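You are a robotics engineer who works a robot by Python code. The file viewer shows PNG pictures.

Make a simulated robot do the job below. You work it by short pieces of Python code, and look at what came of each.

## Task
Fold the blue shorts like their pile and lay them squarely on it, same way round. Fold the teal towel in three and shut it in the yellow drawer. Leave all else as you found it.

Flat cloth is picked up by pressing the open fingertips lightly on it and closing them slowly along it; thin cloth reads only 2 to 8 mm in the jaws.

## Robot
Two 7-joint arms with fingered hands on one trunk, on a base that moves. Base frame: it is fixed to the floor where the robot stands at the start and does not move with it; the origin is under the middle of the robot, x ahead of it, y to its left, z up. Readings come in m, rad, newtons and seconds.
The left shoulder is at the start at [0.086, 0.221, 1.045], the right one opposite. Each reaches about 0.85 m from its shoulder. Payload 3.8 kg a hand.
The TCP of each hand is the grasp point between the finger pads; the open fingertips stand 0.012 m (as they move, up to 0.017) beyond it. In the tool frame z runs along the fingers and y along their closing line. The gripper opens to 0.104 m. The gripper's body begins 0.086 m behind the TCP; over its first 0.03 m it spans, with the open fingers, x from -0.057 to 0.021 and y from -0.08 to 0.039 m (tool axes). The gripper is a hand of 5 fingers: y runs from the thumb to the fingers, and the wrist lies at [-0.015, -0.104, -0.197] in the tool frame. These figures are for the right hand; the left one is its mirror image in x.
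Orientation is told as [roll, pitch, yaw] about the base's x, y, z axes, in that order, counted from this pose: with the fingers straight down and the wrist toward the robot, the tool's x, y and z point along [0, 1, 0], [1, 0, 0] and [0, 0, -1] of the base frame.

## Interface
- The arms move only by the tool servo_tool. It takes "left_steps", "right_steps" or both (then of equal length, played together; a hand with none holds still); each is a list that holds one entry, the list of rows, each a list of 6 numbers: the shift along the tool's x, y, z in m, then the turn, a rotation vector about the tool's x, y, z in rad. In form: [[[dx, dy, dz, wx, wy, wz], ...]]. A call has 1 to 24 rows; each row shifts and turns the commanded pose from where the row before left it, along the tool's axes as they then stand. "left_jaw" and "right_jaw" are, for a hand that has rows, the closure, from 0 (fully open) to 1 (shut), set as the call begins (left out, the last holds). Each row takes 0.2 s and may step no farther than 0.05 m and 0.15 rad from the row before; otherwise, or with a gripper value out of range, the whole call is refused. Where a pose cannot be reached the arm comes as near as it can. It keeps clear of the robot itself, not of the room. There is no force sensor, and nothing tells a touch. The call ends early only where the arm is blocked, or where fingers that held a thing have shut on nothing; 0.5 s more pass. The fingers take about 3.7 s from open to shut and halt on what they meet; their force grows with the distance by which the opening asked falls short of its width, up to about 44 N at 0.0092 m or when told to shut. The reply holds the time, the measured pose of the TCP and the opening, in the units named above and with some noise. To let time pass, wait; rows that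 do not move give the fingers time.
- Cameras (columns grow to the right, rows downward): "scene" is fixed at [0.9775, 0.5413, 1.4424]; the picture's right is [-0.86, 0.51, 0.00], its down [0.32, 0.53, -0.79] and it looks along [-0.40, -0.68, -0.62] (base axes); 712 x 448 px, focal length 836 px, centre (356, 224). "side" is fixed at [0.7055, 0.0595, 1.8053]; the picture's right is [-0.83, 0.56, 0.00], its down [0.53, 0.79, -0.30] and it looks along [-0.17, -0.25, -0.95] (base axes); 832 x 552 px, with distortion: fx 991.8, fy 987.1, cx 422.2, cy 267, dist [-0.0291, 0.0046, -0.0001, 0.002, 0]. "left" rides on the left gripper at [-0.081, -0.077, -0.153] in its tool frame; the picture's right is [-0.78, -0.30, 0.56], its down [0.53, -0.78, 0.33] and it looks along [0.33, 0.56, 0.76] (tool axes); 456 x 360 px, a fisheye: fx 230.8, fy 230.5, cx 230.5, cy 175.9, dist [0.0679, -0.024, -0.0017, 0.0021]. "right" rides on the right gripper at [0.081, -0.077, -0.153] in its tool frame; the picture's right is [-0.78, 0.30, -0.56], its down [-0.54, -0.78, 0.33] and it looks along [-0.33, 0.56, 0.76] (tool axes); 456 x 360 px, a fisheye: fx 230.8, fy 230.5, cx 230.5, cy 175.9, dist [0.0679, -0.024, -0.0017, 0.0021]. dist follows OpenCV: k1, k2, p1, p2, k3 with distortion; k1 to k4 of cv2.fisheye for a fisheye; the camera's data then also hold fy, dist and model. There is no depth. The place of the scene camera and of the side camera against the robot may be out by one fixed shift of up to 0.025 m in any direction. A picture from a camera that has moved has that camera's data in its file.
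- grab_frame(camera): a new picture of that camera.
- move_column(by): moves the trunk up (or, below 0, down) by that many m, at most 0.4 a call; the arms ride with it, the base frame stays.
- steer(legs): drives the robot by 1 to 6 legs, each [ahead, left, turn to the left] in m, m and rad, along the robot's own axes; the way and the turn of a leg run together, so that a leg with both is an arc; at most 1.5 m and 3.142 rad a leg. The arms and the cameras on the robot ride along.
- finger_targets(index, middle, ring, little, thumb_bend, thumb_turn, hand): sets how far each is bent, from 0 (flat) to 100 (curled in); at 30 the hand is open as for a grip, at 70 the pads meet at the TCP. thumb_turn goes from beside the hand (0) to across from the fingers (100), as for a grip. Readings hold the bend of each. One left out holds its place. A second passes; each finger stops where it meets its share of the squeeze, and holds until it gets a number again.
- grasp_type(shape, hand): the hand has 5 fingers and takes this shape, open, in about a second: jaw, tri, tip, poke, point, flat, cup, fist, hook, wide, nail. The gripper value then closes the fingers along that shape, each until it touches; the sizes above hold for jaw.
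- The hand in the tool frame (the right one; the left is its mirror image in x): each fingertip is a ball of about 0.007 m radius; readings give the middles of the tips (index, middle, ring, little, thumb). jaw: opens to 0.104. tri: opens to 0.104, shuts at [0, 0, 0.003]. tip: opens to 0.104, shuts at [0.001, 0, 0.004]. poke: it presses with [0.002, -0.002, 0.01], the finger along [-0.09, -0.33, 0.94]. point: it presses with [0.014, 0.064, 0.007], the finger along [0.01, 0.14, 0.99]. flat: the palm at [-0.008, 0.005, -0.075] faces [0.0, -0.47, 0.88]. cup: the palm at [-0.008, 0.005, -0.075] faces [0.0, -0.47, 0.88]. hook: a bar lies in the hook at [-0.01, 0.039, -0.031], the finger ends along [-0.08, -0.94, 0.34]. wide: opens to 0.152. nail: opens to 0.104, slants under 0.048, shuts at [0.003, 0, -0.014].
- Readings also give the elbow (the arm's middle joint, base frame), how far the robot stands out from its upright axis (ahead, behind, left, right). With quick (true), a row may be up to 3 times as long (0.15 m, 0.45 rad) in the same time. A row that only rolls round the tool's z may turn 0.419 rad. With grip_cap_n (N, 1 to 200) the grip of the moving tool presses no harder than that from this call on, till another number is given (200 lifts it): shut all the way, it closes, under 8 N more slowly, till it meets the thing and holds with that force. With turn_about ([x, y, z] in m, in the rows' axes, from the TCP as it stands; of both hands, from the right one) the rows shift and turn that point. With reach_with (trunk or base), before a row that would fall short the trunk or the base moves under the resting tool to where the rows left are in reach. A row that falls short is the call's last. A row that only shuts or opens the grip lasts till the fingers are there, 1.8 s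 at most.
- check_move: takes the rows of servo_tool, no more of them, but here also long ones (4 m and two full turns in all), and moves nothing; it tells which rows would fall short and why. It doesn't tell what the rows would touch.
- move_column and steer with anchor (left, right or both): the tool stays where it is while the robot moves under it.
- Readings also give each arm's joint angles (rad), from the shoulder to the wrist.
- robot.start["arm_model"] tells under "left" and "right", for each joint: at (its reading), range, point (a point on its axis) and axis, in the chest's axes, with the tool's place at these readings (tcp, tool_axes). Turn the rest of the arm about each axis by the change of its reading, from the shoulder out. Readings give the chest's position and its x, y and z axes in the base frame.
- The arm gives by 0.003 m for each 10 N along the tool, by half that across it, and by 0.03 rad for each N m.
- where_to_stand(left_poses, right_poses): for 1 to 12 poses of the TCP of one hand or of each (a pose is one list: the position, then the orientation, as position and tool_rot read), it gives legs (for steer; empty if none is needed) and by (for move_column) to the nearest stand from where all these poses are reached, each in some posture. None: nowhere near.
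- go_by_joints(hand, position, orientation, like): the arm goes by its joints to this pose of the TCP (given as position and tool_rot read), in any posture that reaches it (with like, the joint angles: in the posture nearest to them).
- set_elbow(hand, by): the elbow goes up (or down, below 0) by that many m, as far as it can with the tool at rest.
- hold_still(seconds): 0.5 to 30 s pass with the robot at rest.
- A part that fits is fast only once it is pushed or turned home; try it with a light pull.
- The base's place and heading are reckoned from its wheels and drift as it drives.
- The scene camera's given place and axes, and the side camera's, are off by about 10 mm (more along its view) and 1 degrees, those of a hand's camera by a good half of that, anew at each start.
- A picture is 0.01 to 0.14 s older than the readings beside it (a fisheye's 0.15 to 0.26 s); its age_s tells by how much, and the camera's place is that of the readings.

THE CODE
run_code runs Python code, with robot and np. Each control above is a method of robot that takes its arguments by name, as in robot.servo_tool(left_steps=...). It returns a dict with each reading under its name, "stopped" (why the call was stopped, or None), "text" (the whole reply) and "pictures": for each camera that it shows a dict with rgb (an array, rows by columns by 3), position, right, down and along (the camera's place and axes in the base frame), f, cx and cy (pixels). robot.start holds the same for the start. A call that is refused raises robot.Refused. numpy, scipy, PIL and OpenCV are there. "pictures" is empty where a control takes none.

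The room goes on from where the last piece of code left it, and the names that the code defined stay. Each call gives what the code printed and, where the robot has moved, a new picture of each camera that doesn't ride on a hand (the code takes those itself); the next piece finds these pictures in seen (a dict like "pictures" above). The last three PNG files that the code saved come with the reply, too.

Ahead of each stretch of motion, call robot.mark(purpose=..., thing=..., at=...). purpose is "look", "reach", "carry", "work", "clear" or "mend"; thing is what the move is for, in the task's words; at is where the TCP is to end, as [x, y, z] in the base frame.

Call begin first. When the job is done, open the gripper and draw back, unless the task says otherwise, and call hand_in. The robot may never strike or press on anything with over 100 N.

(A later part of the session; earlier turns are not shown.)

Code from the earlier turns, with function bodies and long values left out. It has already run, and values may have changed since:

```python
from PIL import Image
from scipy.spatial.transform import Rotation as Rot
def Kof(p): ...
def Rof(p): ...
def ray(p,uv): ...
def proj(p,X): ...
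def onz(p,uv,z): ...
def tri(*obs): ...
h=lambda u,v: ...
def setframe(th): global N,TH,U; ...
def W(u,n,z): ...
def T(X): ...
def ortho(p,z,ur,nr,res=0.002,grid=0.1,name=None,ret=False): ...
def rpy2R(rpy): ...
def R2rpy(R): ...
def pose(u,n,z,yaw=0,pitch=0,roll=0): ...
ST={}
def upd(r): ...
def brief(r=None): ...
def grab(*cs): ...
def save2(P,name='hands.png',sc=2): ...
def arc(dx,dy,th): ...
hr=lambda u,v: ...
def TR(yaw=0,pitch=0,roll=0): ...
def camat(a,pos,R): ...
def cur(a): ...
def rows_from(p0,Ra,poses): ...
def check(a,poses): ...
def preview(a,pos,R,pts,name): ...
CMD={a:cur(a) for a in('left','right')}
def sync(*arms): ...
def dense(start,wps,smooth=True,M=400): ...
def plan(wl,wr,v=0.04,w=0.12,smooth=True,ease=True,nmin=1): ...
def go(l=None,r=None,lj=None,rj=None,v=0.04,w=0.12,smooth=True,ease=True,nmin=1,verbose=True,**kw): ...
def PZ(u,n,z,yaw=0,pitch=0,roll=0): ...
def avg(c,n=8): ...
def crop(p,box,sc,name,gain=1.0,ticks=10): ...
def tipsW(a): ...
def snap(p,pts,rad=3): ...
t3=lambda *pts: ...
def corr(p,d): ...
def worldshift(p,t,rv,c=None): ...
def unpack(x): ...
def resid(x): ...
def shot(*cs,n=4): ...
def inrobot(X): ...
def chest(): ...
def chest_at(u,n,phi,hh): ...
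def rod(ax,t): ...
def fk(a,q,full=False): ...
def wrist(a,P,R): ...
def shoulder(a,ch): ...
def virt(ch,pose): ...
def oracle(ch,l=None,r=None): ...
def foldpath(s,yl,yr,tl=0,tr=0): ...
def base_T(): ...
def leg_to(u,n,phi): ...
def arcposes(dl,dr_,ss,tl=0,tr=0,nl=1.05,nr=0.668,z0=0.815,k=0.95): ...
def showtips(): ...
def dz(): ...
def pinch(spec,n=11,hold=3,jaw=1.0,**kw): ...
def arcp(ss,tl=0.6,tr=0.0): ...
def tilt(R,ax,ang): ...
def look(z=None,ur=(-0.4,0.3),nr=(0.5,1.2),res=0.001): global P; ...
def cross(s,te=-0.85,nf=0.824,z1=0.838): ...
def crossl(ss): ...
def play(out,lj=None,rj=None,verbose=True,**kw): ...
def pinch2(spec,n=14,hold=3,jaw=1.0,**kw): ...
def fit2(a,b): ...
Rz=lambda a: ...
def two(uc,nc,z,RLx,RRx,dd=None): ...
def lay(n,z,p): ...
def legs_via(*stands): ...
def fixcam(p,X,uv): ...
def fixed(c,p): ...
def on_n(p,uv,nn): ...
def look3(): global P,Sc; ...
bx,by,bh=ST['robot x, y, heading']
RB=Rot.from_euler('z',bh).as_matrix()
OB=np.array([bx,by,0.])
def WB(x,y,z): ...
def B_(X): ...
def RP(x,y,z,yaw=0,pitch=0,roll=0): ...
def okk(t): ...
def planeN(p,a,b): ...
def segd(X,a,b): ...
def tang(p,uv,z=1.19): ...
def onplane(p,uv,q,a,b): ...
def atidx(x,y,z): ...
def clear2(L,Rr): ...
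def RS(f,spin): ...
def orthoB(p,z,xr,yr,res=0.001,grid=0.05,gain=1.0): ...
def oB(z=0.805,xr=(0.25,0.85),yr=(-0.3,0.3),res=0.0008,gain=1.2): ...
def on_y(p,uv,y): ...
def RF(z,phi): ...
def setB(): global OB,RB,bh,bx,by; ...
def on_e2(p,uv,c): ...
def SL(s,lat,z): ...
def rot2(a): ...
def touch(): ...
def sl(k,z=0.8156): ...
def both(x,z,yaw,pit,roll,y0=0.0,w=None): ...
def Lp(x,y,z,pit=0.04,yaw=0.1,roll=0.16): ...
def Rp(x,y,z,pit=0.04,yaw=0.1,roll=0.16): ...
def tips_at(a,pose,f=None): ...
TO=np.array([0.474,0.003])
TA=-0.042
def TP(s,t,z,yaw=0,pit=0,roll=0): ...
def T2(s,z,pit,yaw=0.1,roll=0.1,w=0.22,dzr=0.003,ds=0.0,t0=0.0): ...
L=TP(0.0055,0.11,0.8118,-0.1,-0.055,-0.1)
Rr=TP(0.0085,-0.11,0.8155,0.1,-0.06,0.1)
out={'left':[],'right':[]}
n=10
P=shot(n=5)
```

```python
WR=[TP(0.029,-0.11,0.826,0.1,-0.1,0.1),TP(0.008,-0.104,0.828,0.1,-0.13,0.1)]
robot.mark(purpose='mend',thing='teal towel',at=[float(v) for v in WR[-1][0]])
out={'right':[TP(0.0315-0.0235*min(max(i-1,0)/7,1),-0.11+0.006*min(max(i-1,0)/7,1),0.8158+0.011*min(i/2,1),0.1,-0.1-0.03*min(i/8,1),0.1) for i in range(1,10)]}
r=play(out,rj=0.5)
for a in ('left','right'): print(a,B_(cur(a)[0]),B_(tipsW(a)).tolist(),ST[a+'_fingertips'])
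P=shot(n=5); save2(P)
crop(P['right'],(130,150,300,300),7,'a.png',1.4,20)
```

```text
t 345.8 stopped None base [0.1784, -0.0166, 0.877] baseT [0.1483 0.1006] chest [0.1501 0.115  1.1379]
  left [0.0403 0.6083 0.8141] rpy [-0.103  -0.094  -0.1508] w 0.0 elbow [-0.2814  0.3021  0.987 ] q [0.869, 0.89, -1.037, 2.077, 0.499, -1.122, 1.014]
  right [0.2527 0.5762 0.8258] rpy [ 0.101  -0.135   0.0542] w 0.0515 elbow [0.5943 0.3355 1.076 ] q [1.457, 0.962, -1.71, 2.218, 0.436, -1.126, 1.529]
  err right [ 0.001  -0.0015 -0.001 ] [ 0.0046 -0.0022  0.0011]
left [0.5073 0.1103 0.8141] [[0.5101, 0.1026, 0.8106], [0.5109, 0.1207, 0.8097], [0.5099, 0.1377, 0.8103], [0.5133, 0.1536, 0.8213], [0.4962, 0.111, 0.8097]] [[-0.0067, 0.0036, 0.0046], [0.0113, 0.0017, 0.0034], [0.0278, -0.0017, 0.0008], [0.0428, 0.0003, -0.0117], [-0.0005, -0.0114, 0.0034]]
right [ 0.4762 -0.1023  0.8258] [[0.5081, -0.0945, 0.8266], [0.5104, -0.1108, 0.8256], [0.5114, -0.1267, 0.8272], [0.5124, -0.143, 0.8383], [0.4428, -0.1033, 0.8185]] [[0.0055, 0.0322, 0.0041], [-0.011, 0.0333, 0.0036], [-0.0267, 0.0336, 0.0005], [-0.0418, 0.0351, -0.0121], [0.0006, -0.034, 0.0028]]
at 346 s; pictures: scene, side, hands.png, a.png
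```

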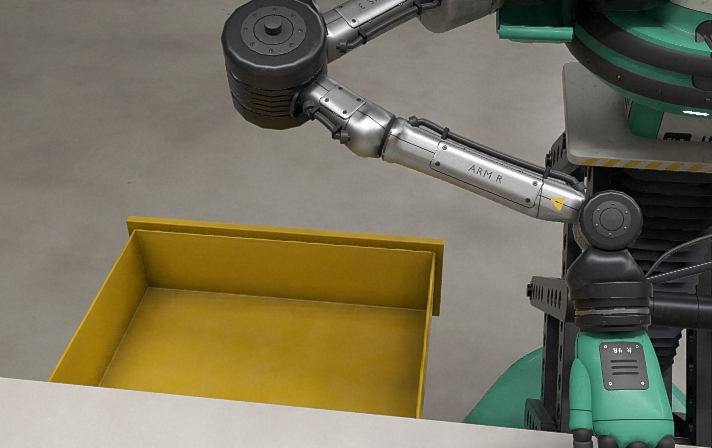

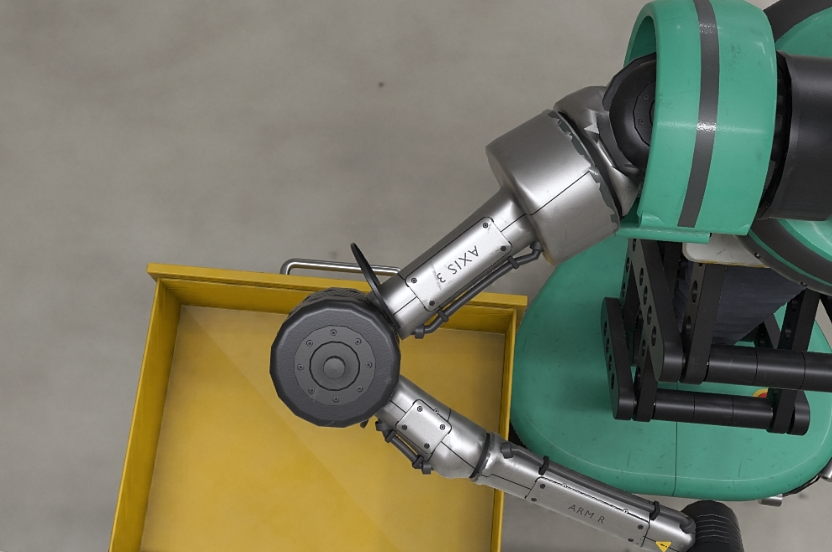

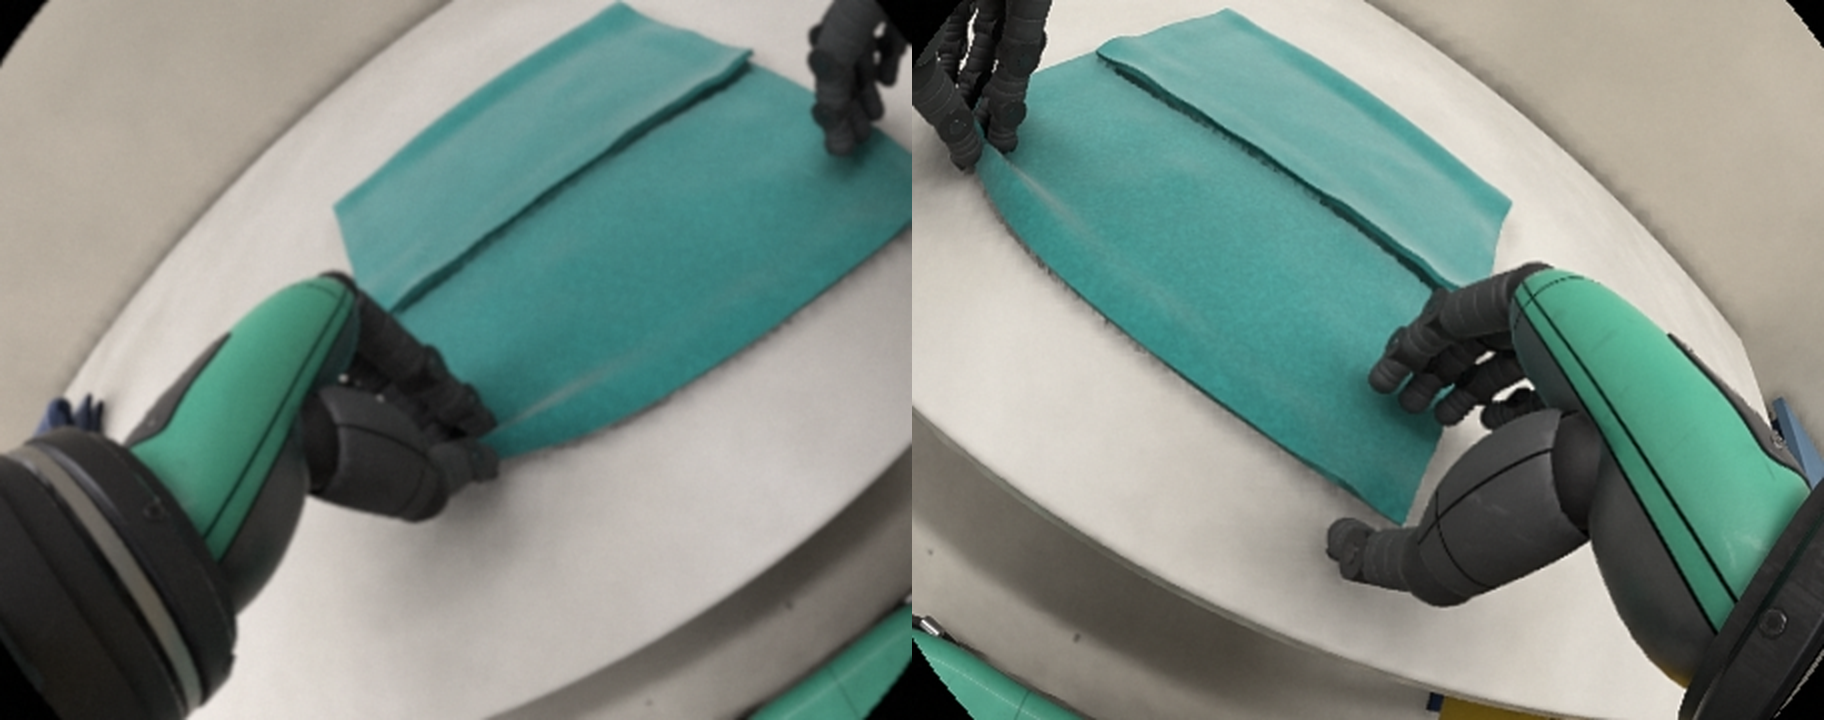

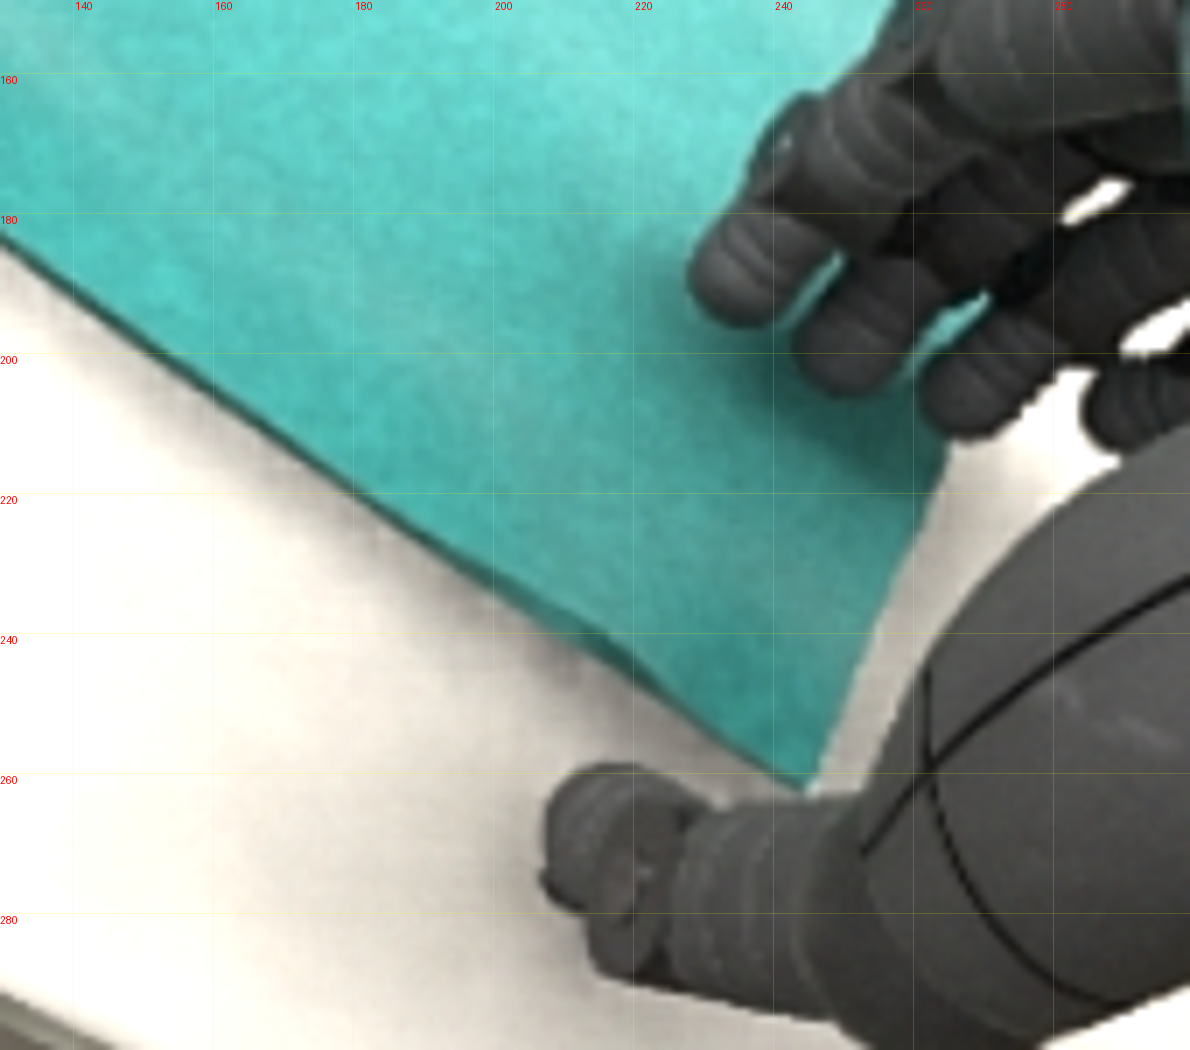

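```python
print(B_(onz(P['right'],[(215,243),(244,262),(180,220),(265,212)],0.804)))
def scoopR(k,sf=0.045,t=-0.106,z=0.8165):
    hs=0.0335-0.026*k; pit=-min(0.25,0.0045/(2*hs)+0.012)
    return TP(sf-hs+0.004*pit,t,z,0.08,pit,0.05)
print(clear2(CMD['left'],scoopR(0)),clear2(CMD['left'],scoopR(1)))
f0={a:np.array(ST[a+'_fingertips']) for a in('left','right')}
robot.mark(purpose='mend',thing='teal towel',at=[float(v) for v in scoopR(1)[0]])
r=go(r=[scoopR(0)],v=0.004,w=0.03)
touch()
print(B_(tipsW('right')).tolist())
```

```text
[[ 0.4675 -0.1011  0.804 ]
 [ 0.4645 -0.131   0.804 ]
 [ 0.47   -0.0677  0.804 ]
 [ 0.5228 -0.1395  0.804 ]]
[0.096, 0.183, 0.189, 0.297, 0.217] [0.099, 0.188, 0.188, 0.3, 0.216]
t 347.0 stopped None base [0.1784, -0.0166, 0.877] baseT [0.1483 0.1006] chest [0.1499 0.1145 1.1379]
  left [0.0402 0.6081 0.8141] rpy [-0.103  -0.094  -0.1508] w 0.0 elbow [-0.2814  0.3021  0.987 ] q [0.869, 0.888, -1.037, 2.077, 0.499, -1.121, 1.014]
  right [0.2539 0.5786 0.8188] rpy [ 0.049  -0.075   0.0332] w 0.0521 elbow [0.583  0.3492 1.079 ] q [1.491, 0.902, -1.726, 2.168, 0.522, -1.189, 1.503]
  err right [ 0.     -0.0022  0.0023] [-0.0039  0.0017 -0.0001]
left dtips [[0.0, 0.0, 0.0], [0.0, 0.0, 0.0], [0.0, 0.0, 0.0], [0.0, 0.0, 0.0], [0.0, 0.0, 0.0]] z [0.8106 0.8097 0.8103 0.8213 0.8097] zerr 3.5
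right dtips [[0.0, 0.0, 0.0], [0.0, 0.0, 0.0], [0.0, 0.0, 0.0], [0.0, 0.0, 0.0], [-1.3, -1.4, -0.3]] z [0.8174 0.8172 0.8195 0.8314 0.8136] zerr 2.3
[[0.5107, -0.0965, 0.8174], [0.5124, -0.1129, 0.8172], [0.5132, -0.1287, 0.8195], [0.5144, -0.1444, 0.8314], [0.4435, -0.1053, 0.8136]]
at 347 s; pictures: scene, side
```

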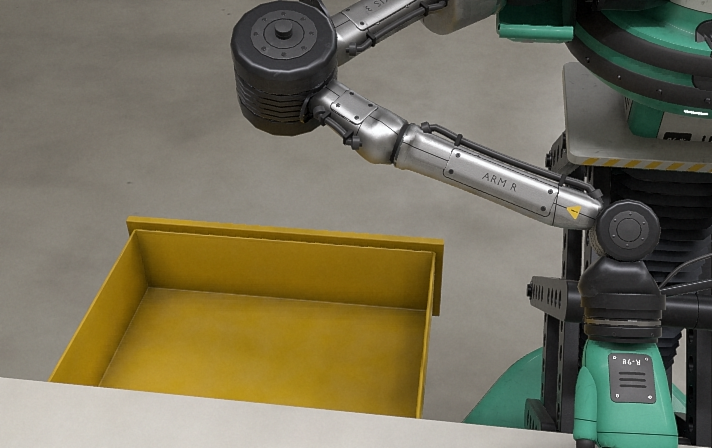

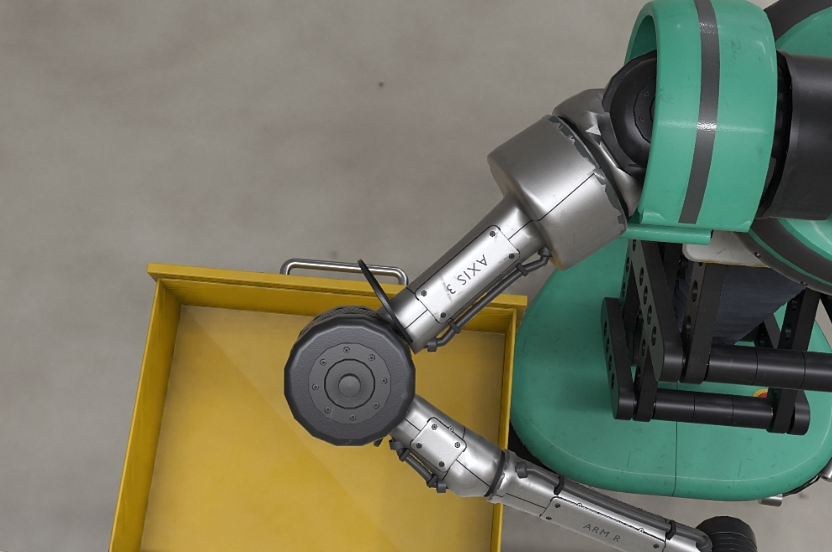

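```python
def scoopR(k,sf=0.045,t=-0.106,z=0.8158):
    hs=0.0335-0.026*k; pit=-min(0.22,0.0036/(2*hs))
    return TP(sf-hs+0.004*pit,t,z,0.08,pit,0.05)
out={'right':[scoopR(min(i/10,1)) for i in range(1,14)]}
r=play(out,rj=1.0)
for a in ('left','right'): print(a,B_(cur(a)[0]),B_(tipsW(a)).tolist(),ST[a+'_fingertips'],ST[a+'_bend'])
P=shot(n=5); save2(P)
```

```text
t 350.2 stopped None base [0.1784, -0.0165, 0.877] baseT [0.1482 0.1007] chest [0.1496 0.1142 1.1379]
  left [0.04   0.6078 0.8141] rpy [-0.103  -0.094  -0.1508] w 0.0 elbow [-0.2814  0.3021  0.987 ] q [0.869, 0.888, -1.037, 2.077, 0.499, -1.122, 1.014]
  right [0.2543 0.6043 0.8199] rpy [ 0.051  -0.223   0.0382] w 0.0 elbow [0.5835 0.3472 1.0688] q [1.442, 0.901, -1.73, 2.143, 0.309, -1.15, 1.567]
  err right [-0.0008 -0.0018  0.0041] [ 0.003  -0.001   0.0052]
left [0.5067 0.1106 0.8141] [[0.5096, 0.103, 0.8106], [0.5104, 0.1211, 0.8097], [0.5094, 0.1381, 0.8103], [0.5127, 0.154, 0.8213], [0.4957, 0.1114, 0.8097]] [[-0.0067, 0.0036, 0.0046], [0.0113, 0.0017, 0.0034], [0.0278, -0.0017, 0.0008], [0.0428, 0.0003, -0.0117], [-0.0005, -0.0114, 0.0034]] [69.0, 71.0, 72.0, 72.0, 68.0, 100.0]
right [ 0.5043 -0.1037  0.8199] [[0.5091, -0.0973, 0.8173], [0.5076, -0.1145, 0.8157], [0.5063, -0.1307, 0.8187], [0.506, -0.1466, 0.8303], [0.4945, -0.1041, 0.8149]] [[0.006, 0.0044, 0.004], [-0.0112, 0.0018, 0.0042], [-0.0271, 0.0006, 0.0], [-0.0424, 0.0022, -0.0123], [-0.0001, -0.0107, 0.0027]] [70.0, 71.0, 72.0, 72.0, 68.0, 100.0]
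at 350 s; pictures: scene, side, hands.png
```

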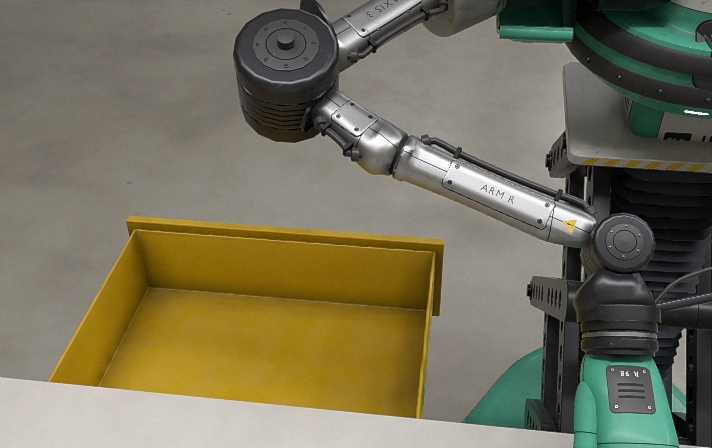

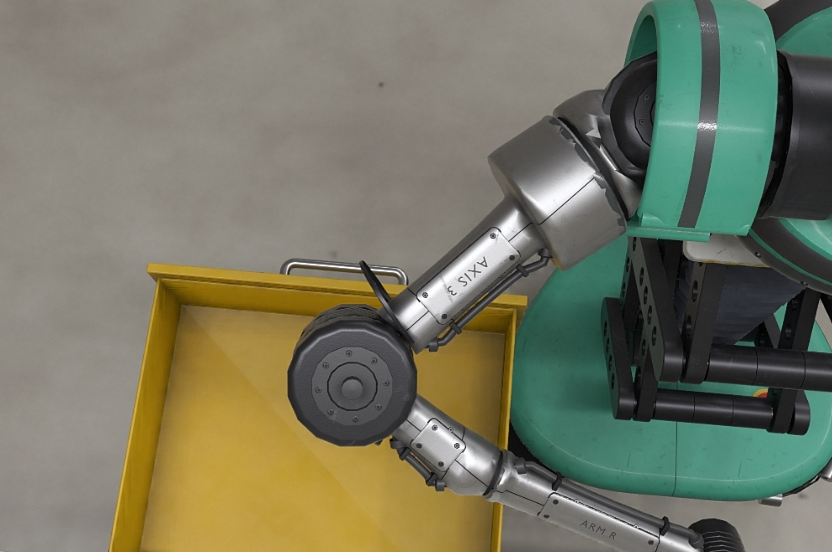

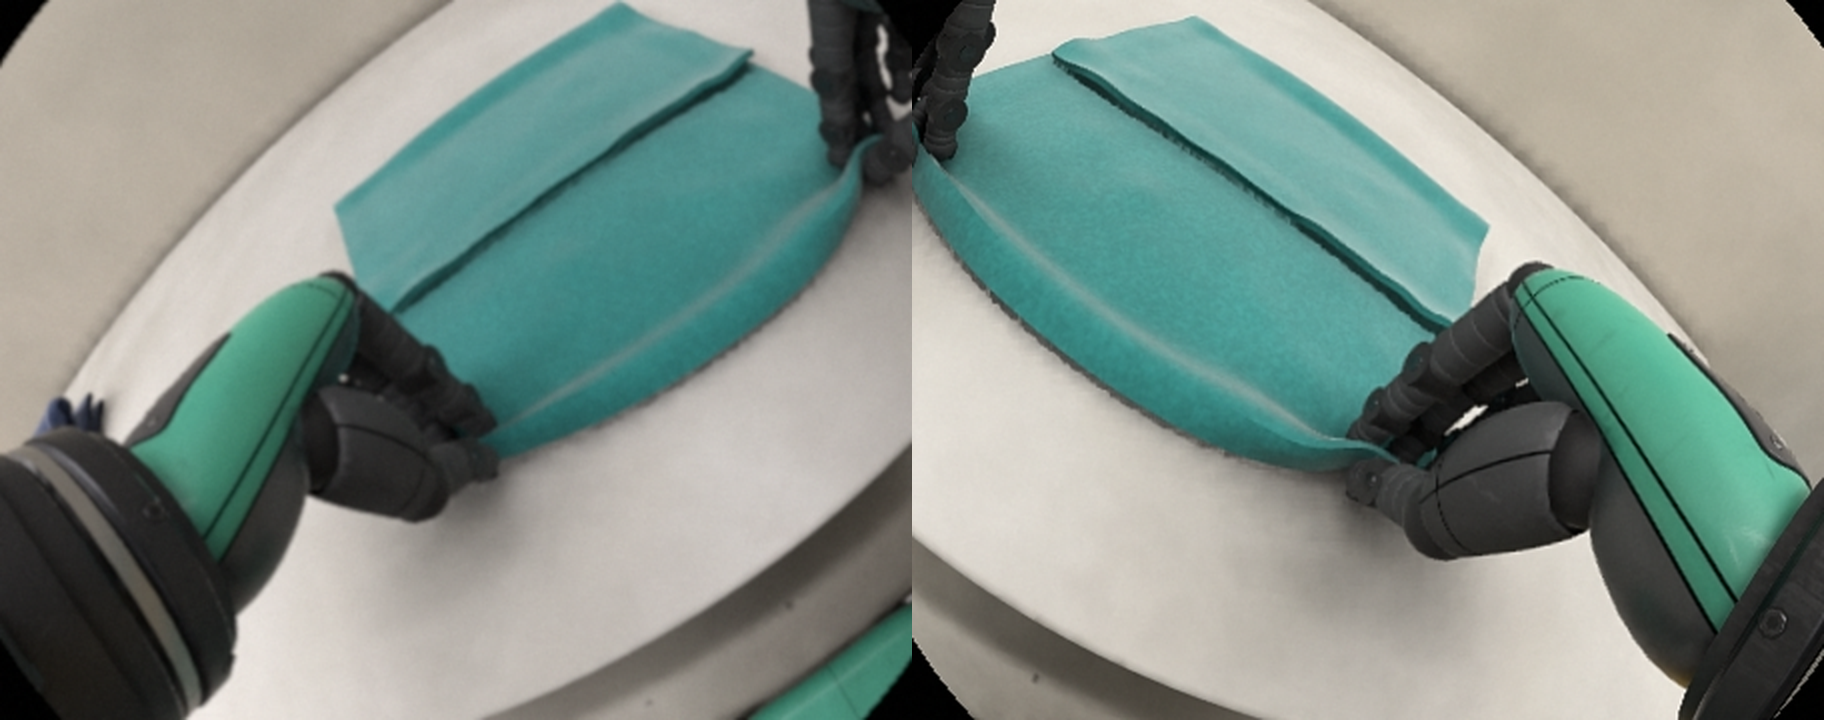

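```python
def F2(s,z,pit,ds=0.0,dz=0.0,roll=0.1,yaw=0.1): return TP(s+ds,0.1095,z+dz,-yaw,pit,-roll),TP(s-ds,-0.106,z+0.006-dz,yaw,pit,roll)
K=[F2(0.046,0.838,-0.08,-0.004),F2(0.095,0.884,0.03,-0.003,0.002),F2(0.152,0.923,0.15,0.0,0.004)]
print(okk(oracle(None,l=[k[0] for k in K],r=[k[1] for k in K])),[clear2(*k) for k in K])
robot.mark(purpose='work',thing='teal towel',at=[float(v) for v in K[-1][1][0]])
r=go(l=[k[0] for k in K],r=[k[1] for k in K],v=0.012,w=0.05)
for a in ('left','right'): print(a,B_(cur(a)[0]),ST[a+'_fingertips'],ST[a+'_bend'])
P=shot(n=5); save2(P)
oB(0.803,(0.42,0.84),(-0.22,0.22),0.0005,1.2)
```

```text
OK [[0.105, 0.193, 0.195, 0.308, 0.216], [0.101, 0.19, 0.192, 0.304, 0.216], [0.097, 0.186, 0.188, 0.299, 0.216]]
t 353.8 stopped None base [0.1784, -0.0166, 0.877] baseT [0.1483 0.1006] chest [0.1496 0.1162 1.1368]
  left [0.0465 0.7313 0.9267] rpy [-0.1     0.145  -0.1508] w 0.0 elbow [-0.1913  0.41    1.043 ] q [1.333, 0.51, -0.962, 1.417, 0.942, -1.422, 0.607]
  right [0.2602 0.7201 0.924 ] rpy [0.096  0.152  0.0572] w 0.0 elbow [0.5216 0.4064 1.1301] q [1.724, 0.634, -1.557, 1.475, 1.258, -1.178, 0.878]
  err left [ 0.0013 -0.0002 -0.0003] [ 0.0033 -0.0037 -0.004 ]
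  err right [-0.0003 -0.0014 -0.001 ] [-0.004  -0.002   0.0046]
left [0.6302 0.1047 0.9267] [[-0.0059, 0.0033, 0.0041], [0.0102, 0.0011, 0.0038], [0.0278, -0.0017, 0.0008], [0.0428, 0.0003, -0.0117], [-0.0005, -0.0114, 0.0034]] [70.0, 71.0, 72.0, 72.0, 68.0, 100.0]
right [ 0.62  -0.109  0.924] [[0.006, 0.0044, 0.004], [-0.0112, 0.0018, 0.0042], [-0.0271, 0.0006, 0.0], [-0.0424, 0.0022, -0.0123], [-0.0001, -0.0107, 0.0027]] [70.0, 71.0, 72.0, 72.0, 68.0, 100.0]
at 354 s; pictures: scene, side, hands.png, o.png
```

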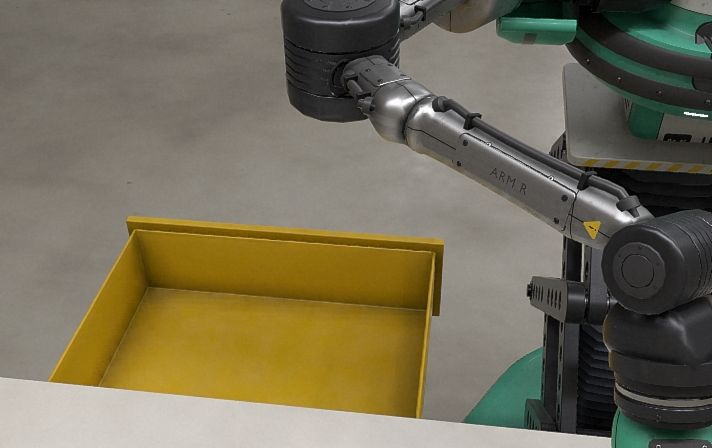

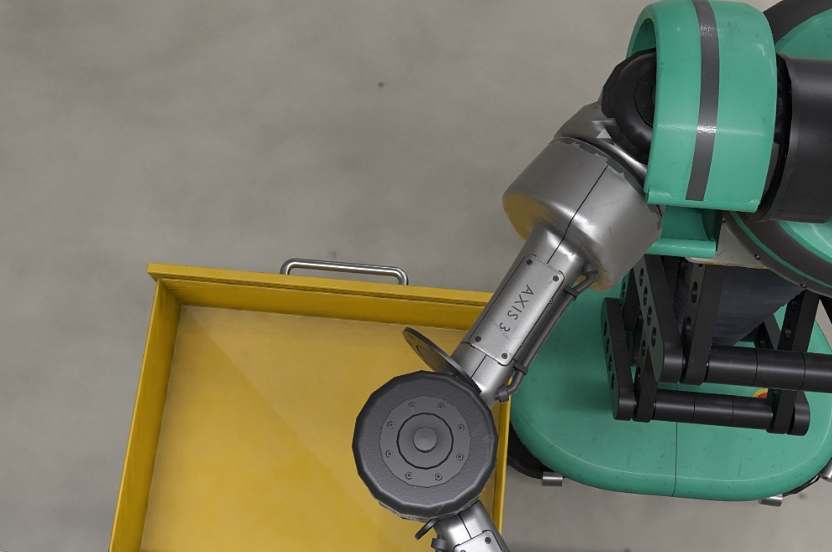

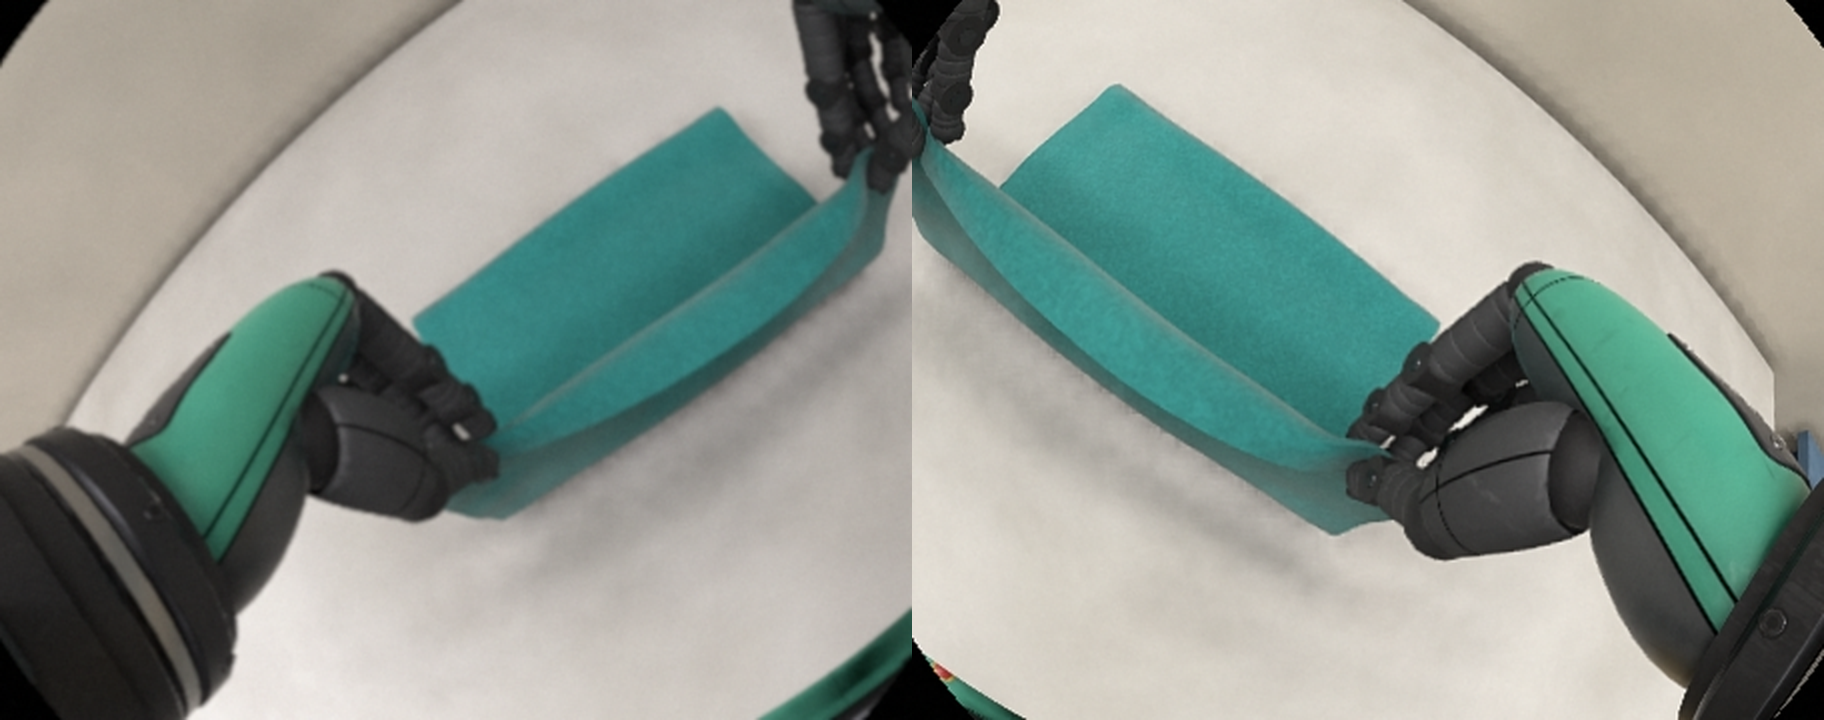

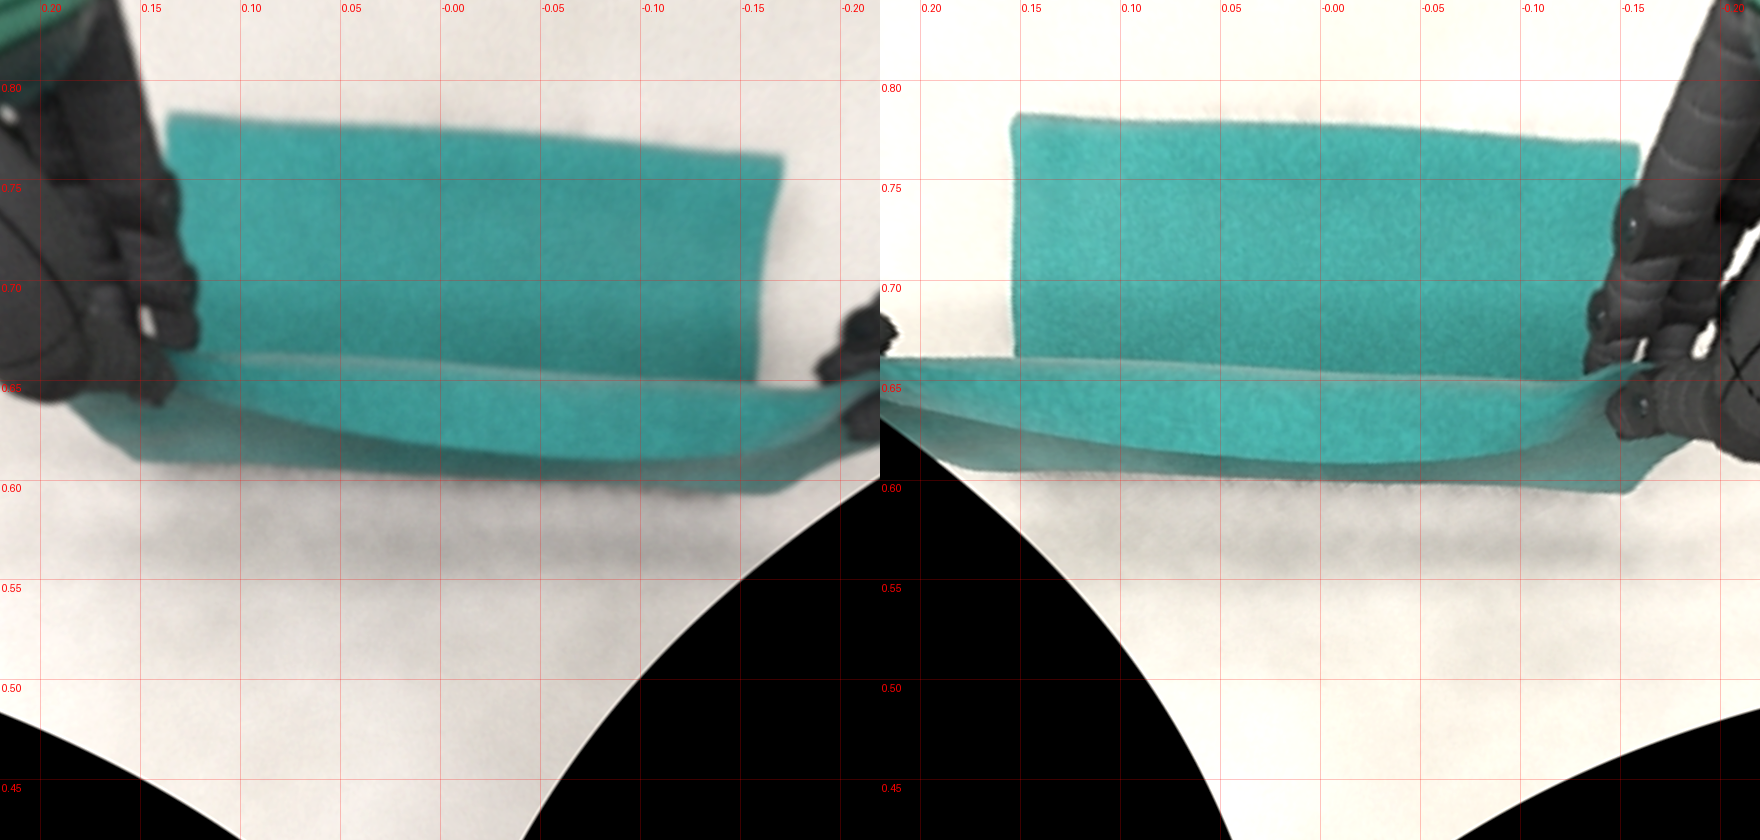

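```python
for d in (0.10,0.13,0.16):
  for (s,z,pit) in [(0.255,0.835,0.35),(0.28,0.815,0.25),(0.28,0.86,0.3),(0.152,0.925,0.15),(0.27,0.99,0.0)]:
    L,Rr=F2(s-d,z,pit)
    print(d,s,z,pit,okk(oracle(None,l=[L],r=[Rr]))[:60],clear2(L,Rr))
print({k:v for k,v in ST.items() if 'out' in k or 'stands' in k})
```

```text
0.1 0.255 0.835 0.35 OK [0.09, 0.178, 0.183, 0.291, 0.216]
0.1 0.28 0.815 0.25 OK [0.094, 0.182, 0.186, 0.295, 0.216]
0.1 0.28 0.86 0.3 OK [0.092, 0.18, 0.184, 0.293, 0.216]
0.1 0.152 0.925 0.15 OK [0.097, 0.185, 0.189, 0.299, 0.216]
0.1 0.27 0.99 0.0 OK [0.102, 0.189, 0.194, 0.305, 0.216]
0.13 0.255 0.835 0.35 OK [0.09, 0.178, 0.183, 0.291, 0.216]
0.13 0.28 0.815 0.25 OK [0.094, 0.182, 0.186, 0.295, 0.216]
0.13 0.28 0.86 0.3 OK [0.092, 0.18, 0.184, 0.293, 0.216]
0.13 0.152 0.925 0.15 OK [0.097, 0.185, 0.189, 0.299, 0.216]
0.13 0.27 0.99 0.0 OK [0.102, 0.189, 0.194, 0.305, 0.216]
0.16 0.255 0.835 0.35 OK [0.09, 0.178, 0.183, 0.291, 0.216]
0.16 0.28 0.815 0.25 OK [0.094, 0.182, 0.186, 0.295, 0.216]
0.16 0.28 0.86 0.3 OK [0.092, 0.18, 0.184, 0.293, 0.216]
0.16 0.152 0.925 0.15 OK [0.097, 0.185, 0.189, 0.299, 0.216]
0.16 0.27 0.99 0.0 OK [0.102, 0.189, 0.194, 0.305, 0.216]
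{'stands out': [0.69, 0.38, 0.42, 0.44], "left joints allow a turn about the tool's z of": [1.396, -1.571], "right joints allow a turn about the tool's z of": [1.571, -1.571], 'right hand out of reach, approached as far as the arm can': 'row 3 (row 3: joint 4 at its end (1 is at the shoulder); short by 0.023 m and 0.0 rad)'}
at 354 s; pictures: scene, side
```

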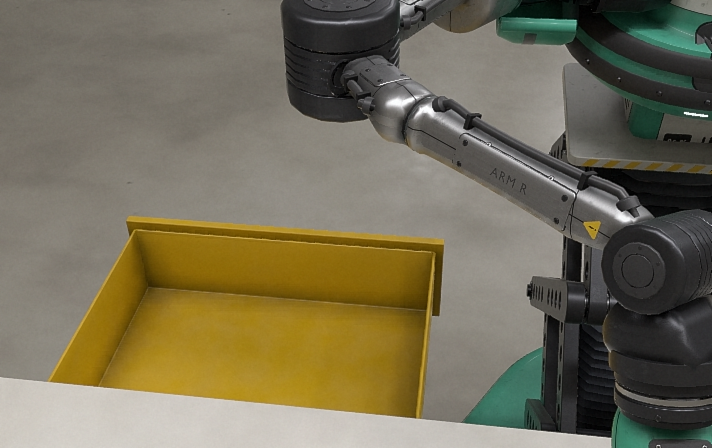

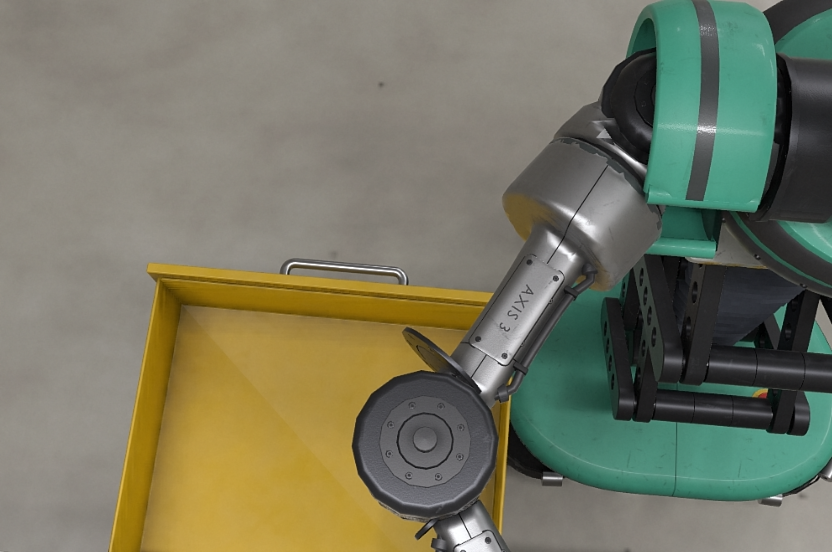

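```python
TOw=WB(TO[0],TO[1],0); TAw=bh+TA
def TP(s,t,z,yaw=0,pit=0,roll=0):
    return (TOw+np.array([s*np.cos(TAw)-t*np.sin(TAw),s*np.sin(TAw)+t*np.cos(TAw),z]),rpy2R([roll,pit,TAw+yaw]))
def TT(X):
    return ((np.array(X)-TOw)@Rot.from_euler('z',TAw).as_matrix()).round(4)
print(TT(cur('left')[0]),TT(cur('right')[0]))
robot.mark(purpose='work',thing='teal towel',at=[float(v) for v in cur('right')[0]])
r=upd(robot.steer(legs=[[0.13,0,0]],anchor='both')); sync(); setB(); brief()
print(TT(cur('left')[0]),TT(cur('right')[0]))
def orthoT(p,z,sr,tr,res=0.0005,grid=0.05,gain=1.2):
    global OB,RB
    o,R_=OB,RB; OB=TOw; RB=Rot.from_euler('z',TAw).as_matrix()
    try: return orthoB(p,z,sr,tr,res,grid,gain)
    finally: OB,RB=o,R_
def oT(z=0.803,sr=(0.05,0.38),tr=(-0.22,0.22),res=0.0005,gain=1.2):
    Image.fromarray(np.hstack([orthoT(P[a],z,sr,tr,res,gain=gain) for a in('left','right')])).save('o.png')
P=shot(n=5); save2(P); oT(0.812)
```

```text
[0.1518 0.1082 0.9267] [ 0.1506 -0.1058  0.924 ]
t 358.1 stopped None base [0.2579, 0.077, 0.873] baseT [0.1501 0.2234] chest [0.1512 0.2425 1.1379]
  left [0.0491 0.7285 0.927 ] rpy [-0.105   0.152  -0.1578] w 0.0 elbow [-0.2555  0.4865  1.0281] q [1.171, 0.775, -0.929, 2.009, 0.967, -1.545, 0.895]
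  right [0.2634 0.7165 0.9237] rpy [0.103  0.147  0.0522] w 0.0 elbow [0.5875 0.4788 1.13  ] q [1.719, 0.915, -1.56, 2.061, 1.152, -1.274, 1.189]
[0.1492 0.1054 0.927 ] [ 0.1472 -0.1091  0.9237]
at 358 s; pictures: scene, side, hands.png, o.png
```

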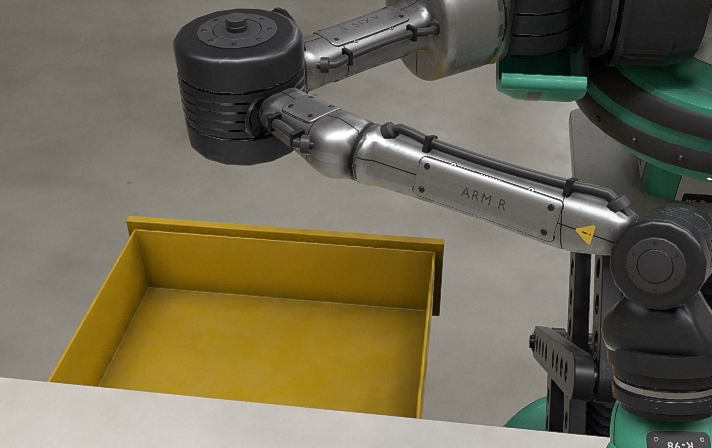

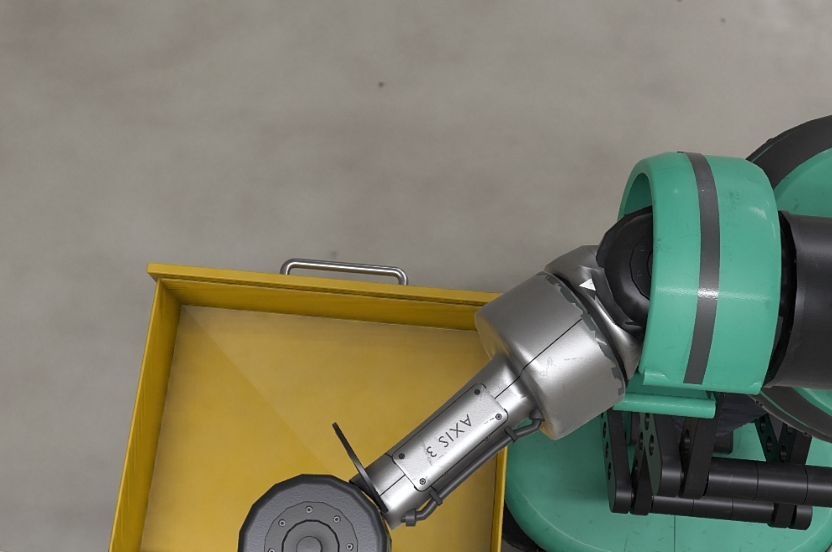

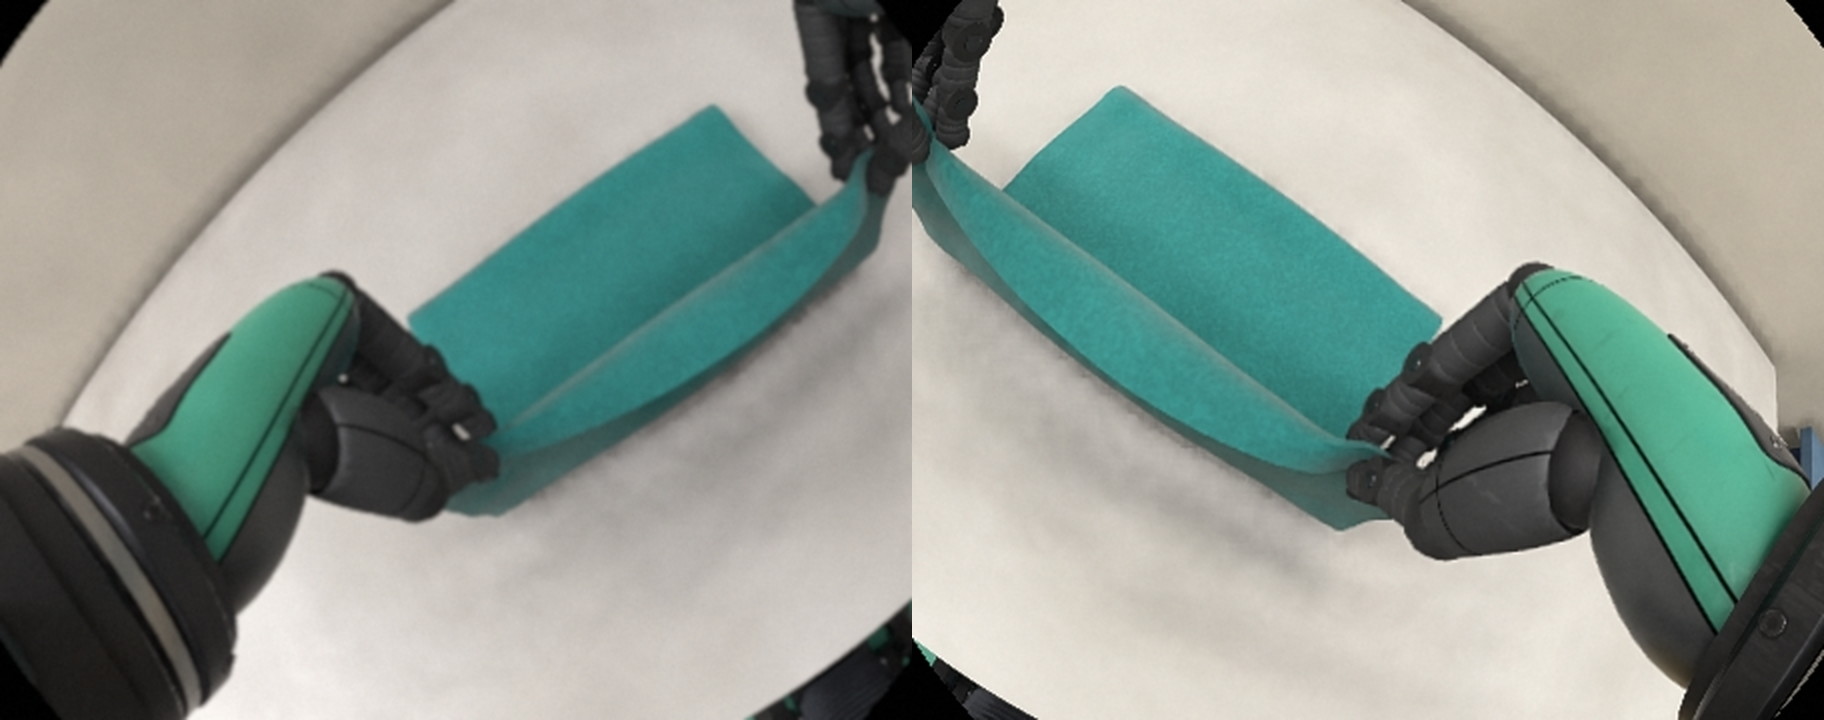

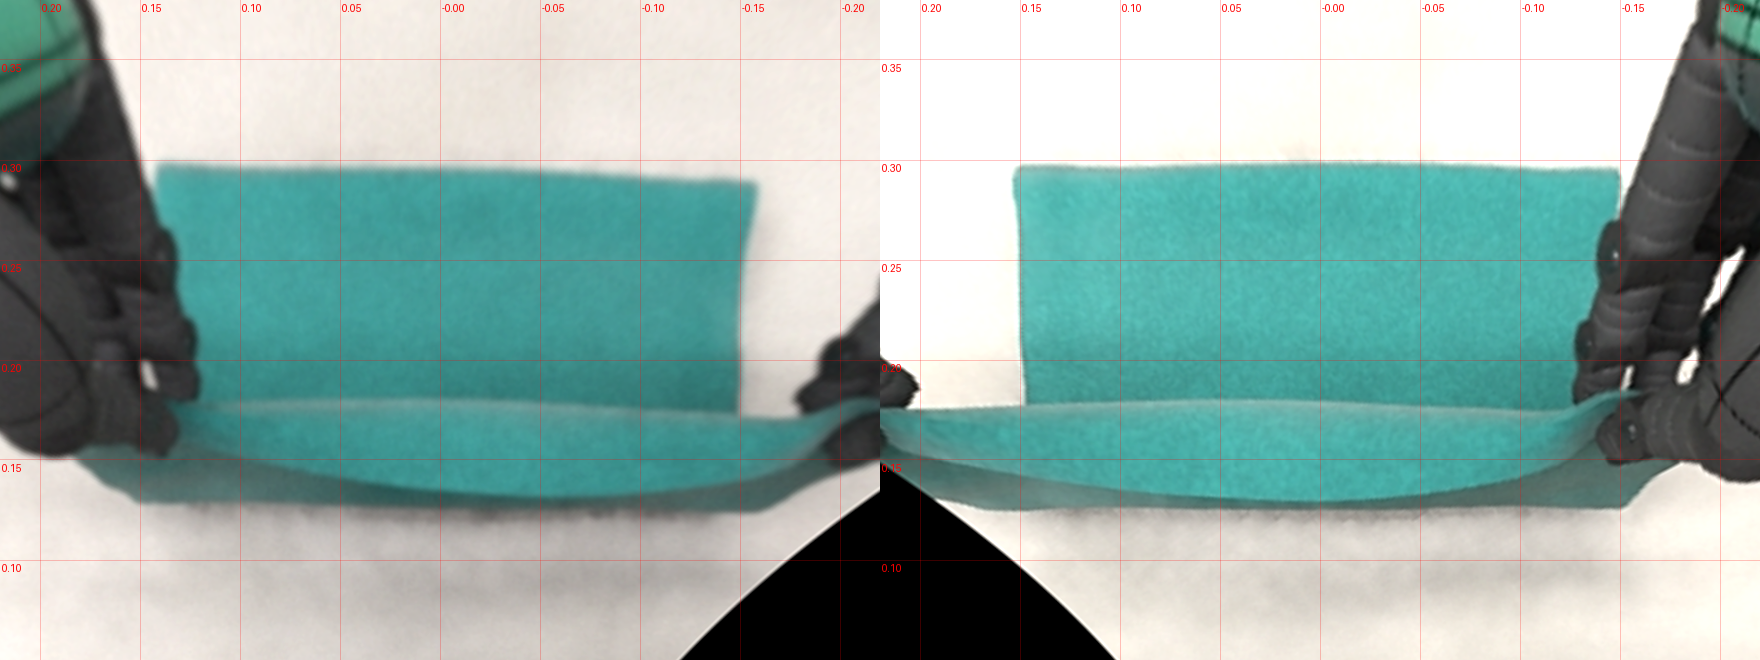

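```python
def F2(s,z,pit,ds=0.0,dz=0.0,roll=0.12,yaw=0.1): return TP(s+ds,0.107,z+dz,-yaw,pit,-roll),TP(s-ds,-0.1085,z+0.006-dz,yaw,pit,roll)
K=[F2(0.172,0.925,0.18,0.001,0.004),F2(0.218,0.881,0.28,0.003,0.002),F2(0.258,0.841,0.38,0.004,0.0)]
print(okk(oracle(None,l=[k[0] for k in K],r=[k[1] for k in K])),[clear2(*k) for k in K])
robot.mark(purpose='work',thing='teal towel',at=[float(v) for v in K[-1][1][0]])
r=go(l=[k[0] for k in K],r=[k[1] for k in K],v=0.011,w=0.05)
for a in ('left','right'): print(a,TT(cur(a)[0]),TT(tipsW(a)).tolist(),ST[a+'_bend'])
P=shot(n=5); save2(P); oT(0.812)
```

```text
OK [[0.102, 0.191, 0.193, 0.306, 0.216], [0.099, 0.187, 0.191, 0.301, 0.216], [0.096, 0.183, 0.188, 0.297, 0.216]]
t 361.7 stopped None base [0.258, 0.077, 0.873] baseT [0.1502 0.2235] chest [0.1508 0.2424 1.1387]
  left [0.053  0.8409 0.8415] rpy [-0.117   0.375  -0.1418] w 0.0 elbow [-0.1592  0.5412  1.024 ] q [1.272, 0.407, -1.009, 1.187, 0.998, -1.442, 0.543]
  right [0.2679 0.8232 0.8469] rpy [0.12   0.374  0.0552] w 0.0 elbow [0.5062 0.5383 1.0981] q [1.597, 0.564, -1.566, 1.311, 1.375, -1.208, 0.768]
  err left [ 0.0001 -0.0004  0.0005] [ 0.0054 -0.0018  0.0039]
  err right [ 0.0002  0.     -0.0001] [ 0.0048 -0.0036  0.002 ]
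left [0.2616 0.1068 0.8415] [[0.2627, 0.099, 0.838], [0.2618, 0.1166, 0.8365], [0.2612, 0.1345, 0.8384], [0.2685, 0.1503, 0.8476], [0.249, 0.1063, 0.8421]] [70.0, 71.0, 72.0, 72.0, 68.0, 100.0]
right [ 0.254  -0.1087  0.8469] [[0.2563, -0.102, 0.8423], [0.2548, -0.1193, 0.8411], [0.2562, -0.1355, 0.8437], [0.2631, -0.1516, 0.8527], [0.244, -0.1097, 0.848]] [70.0, 71.0, 72.0, 72.0, 68.0, 100.0]
at 363 s; pictures: scene, side, hands.png, o.png
```

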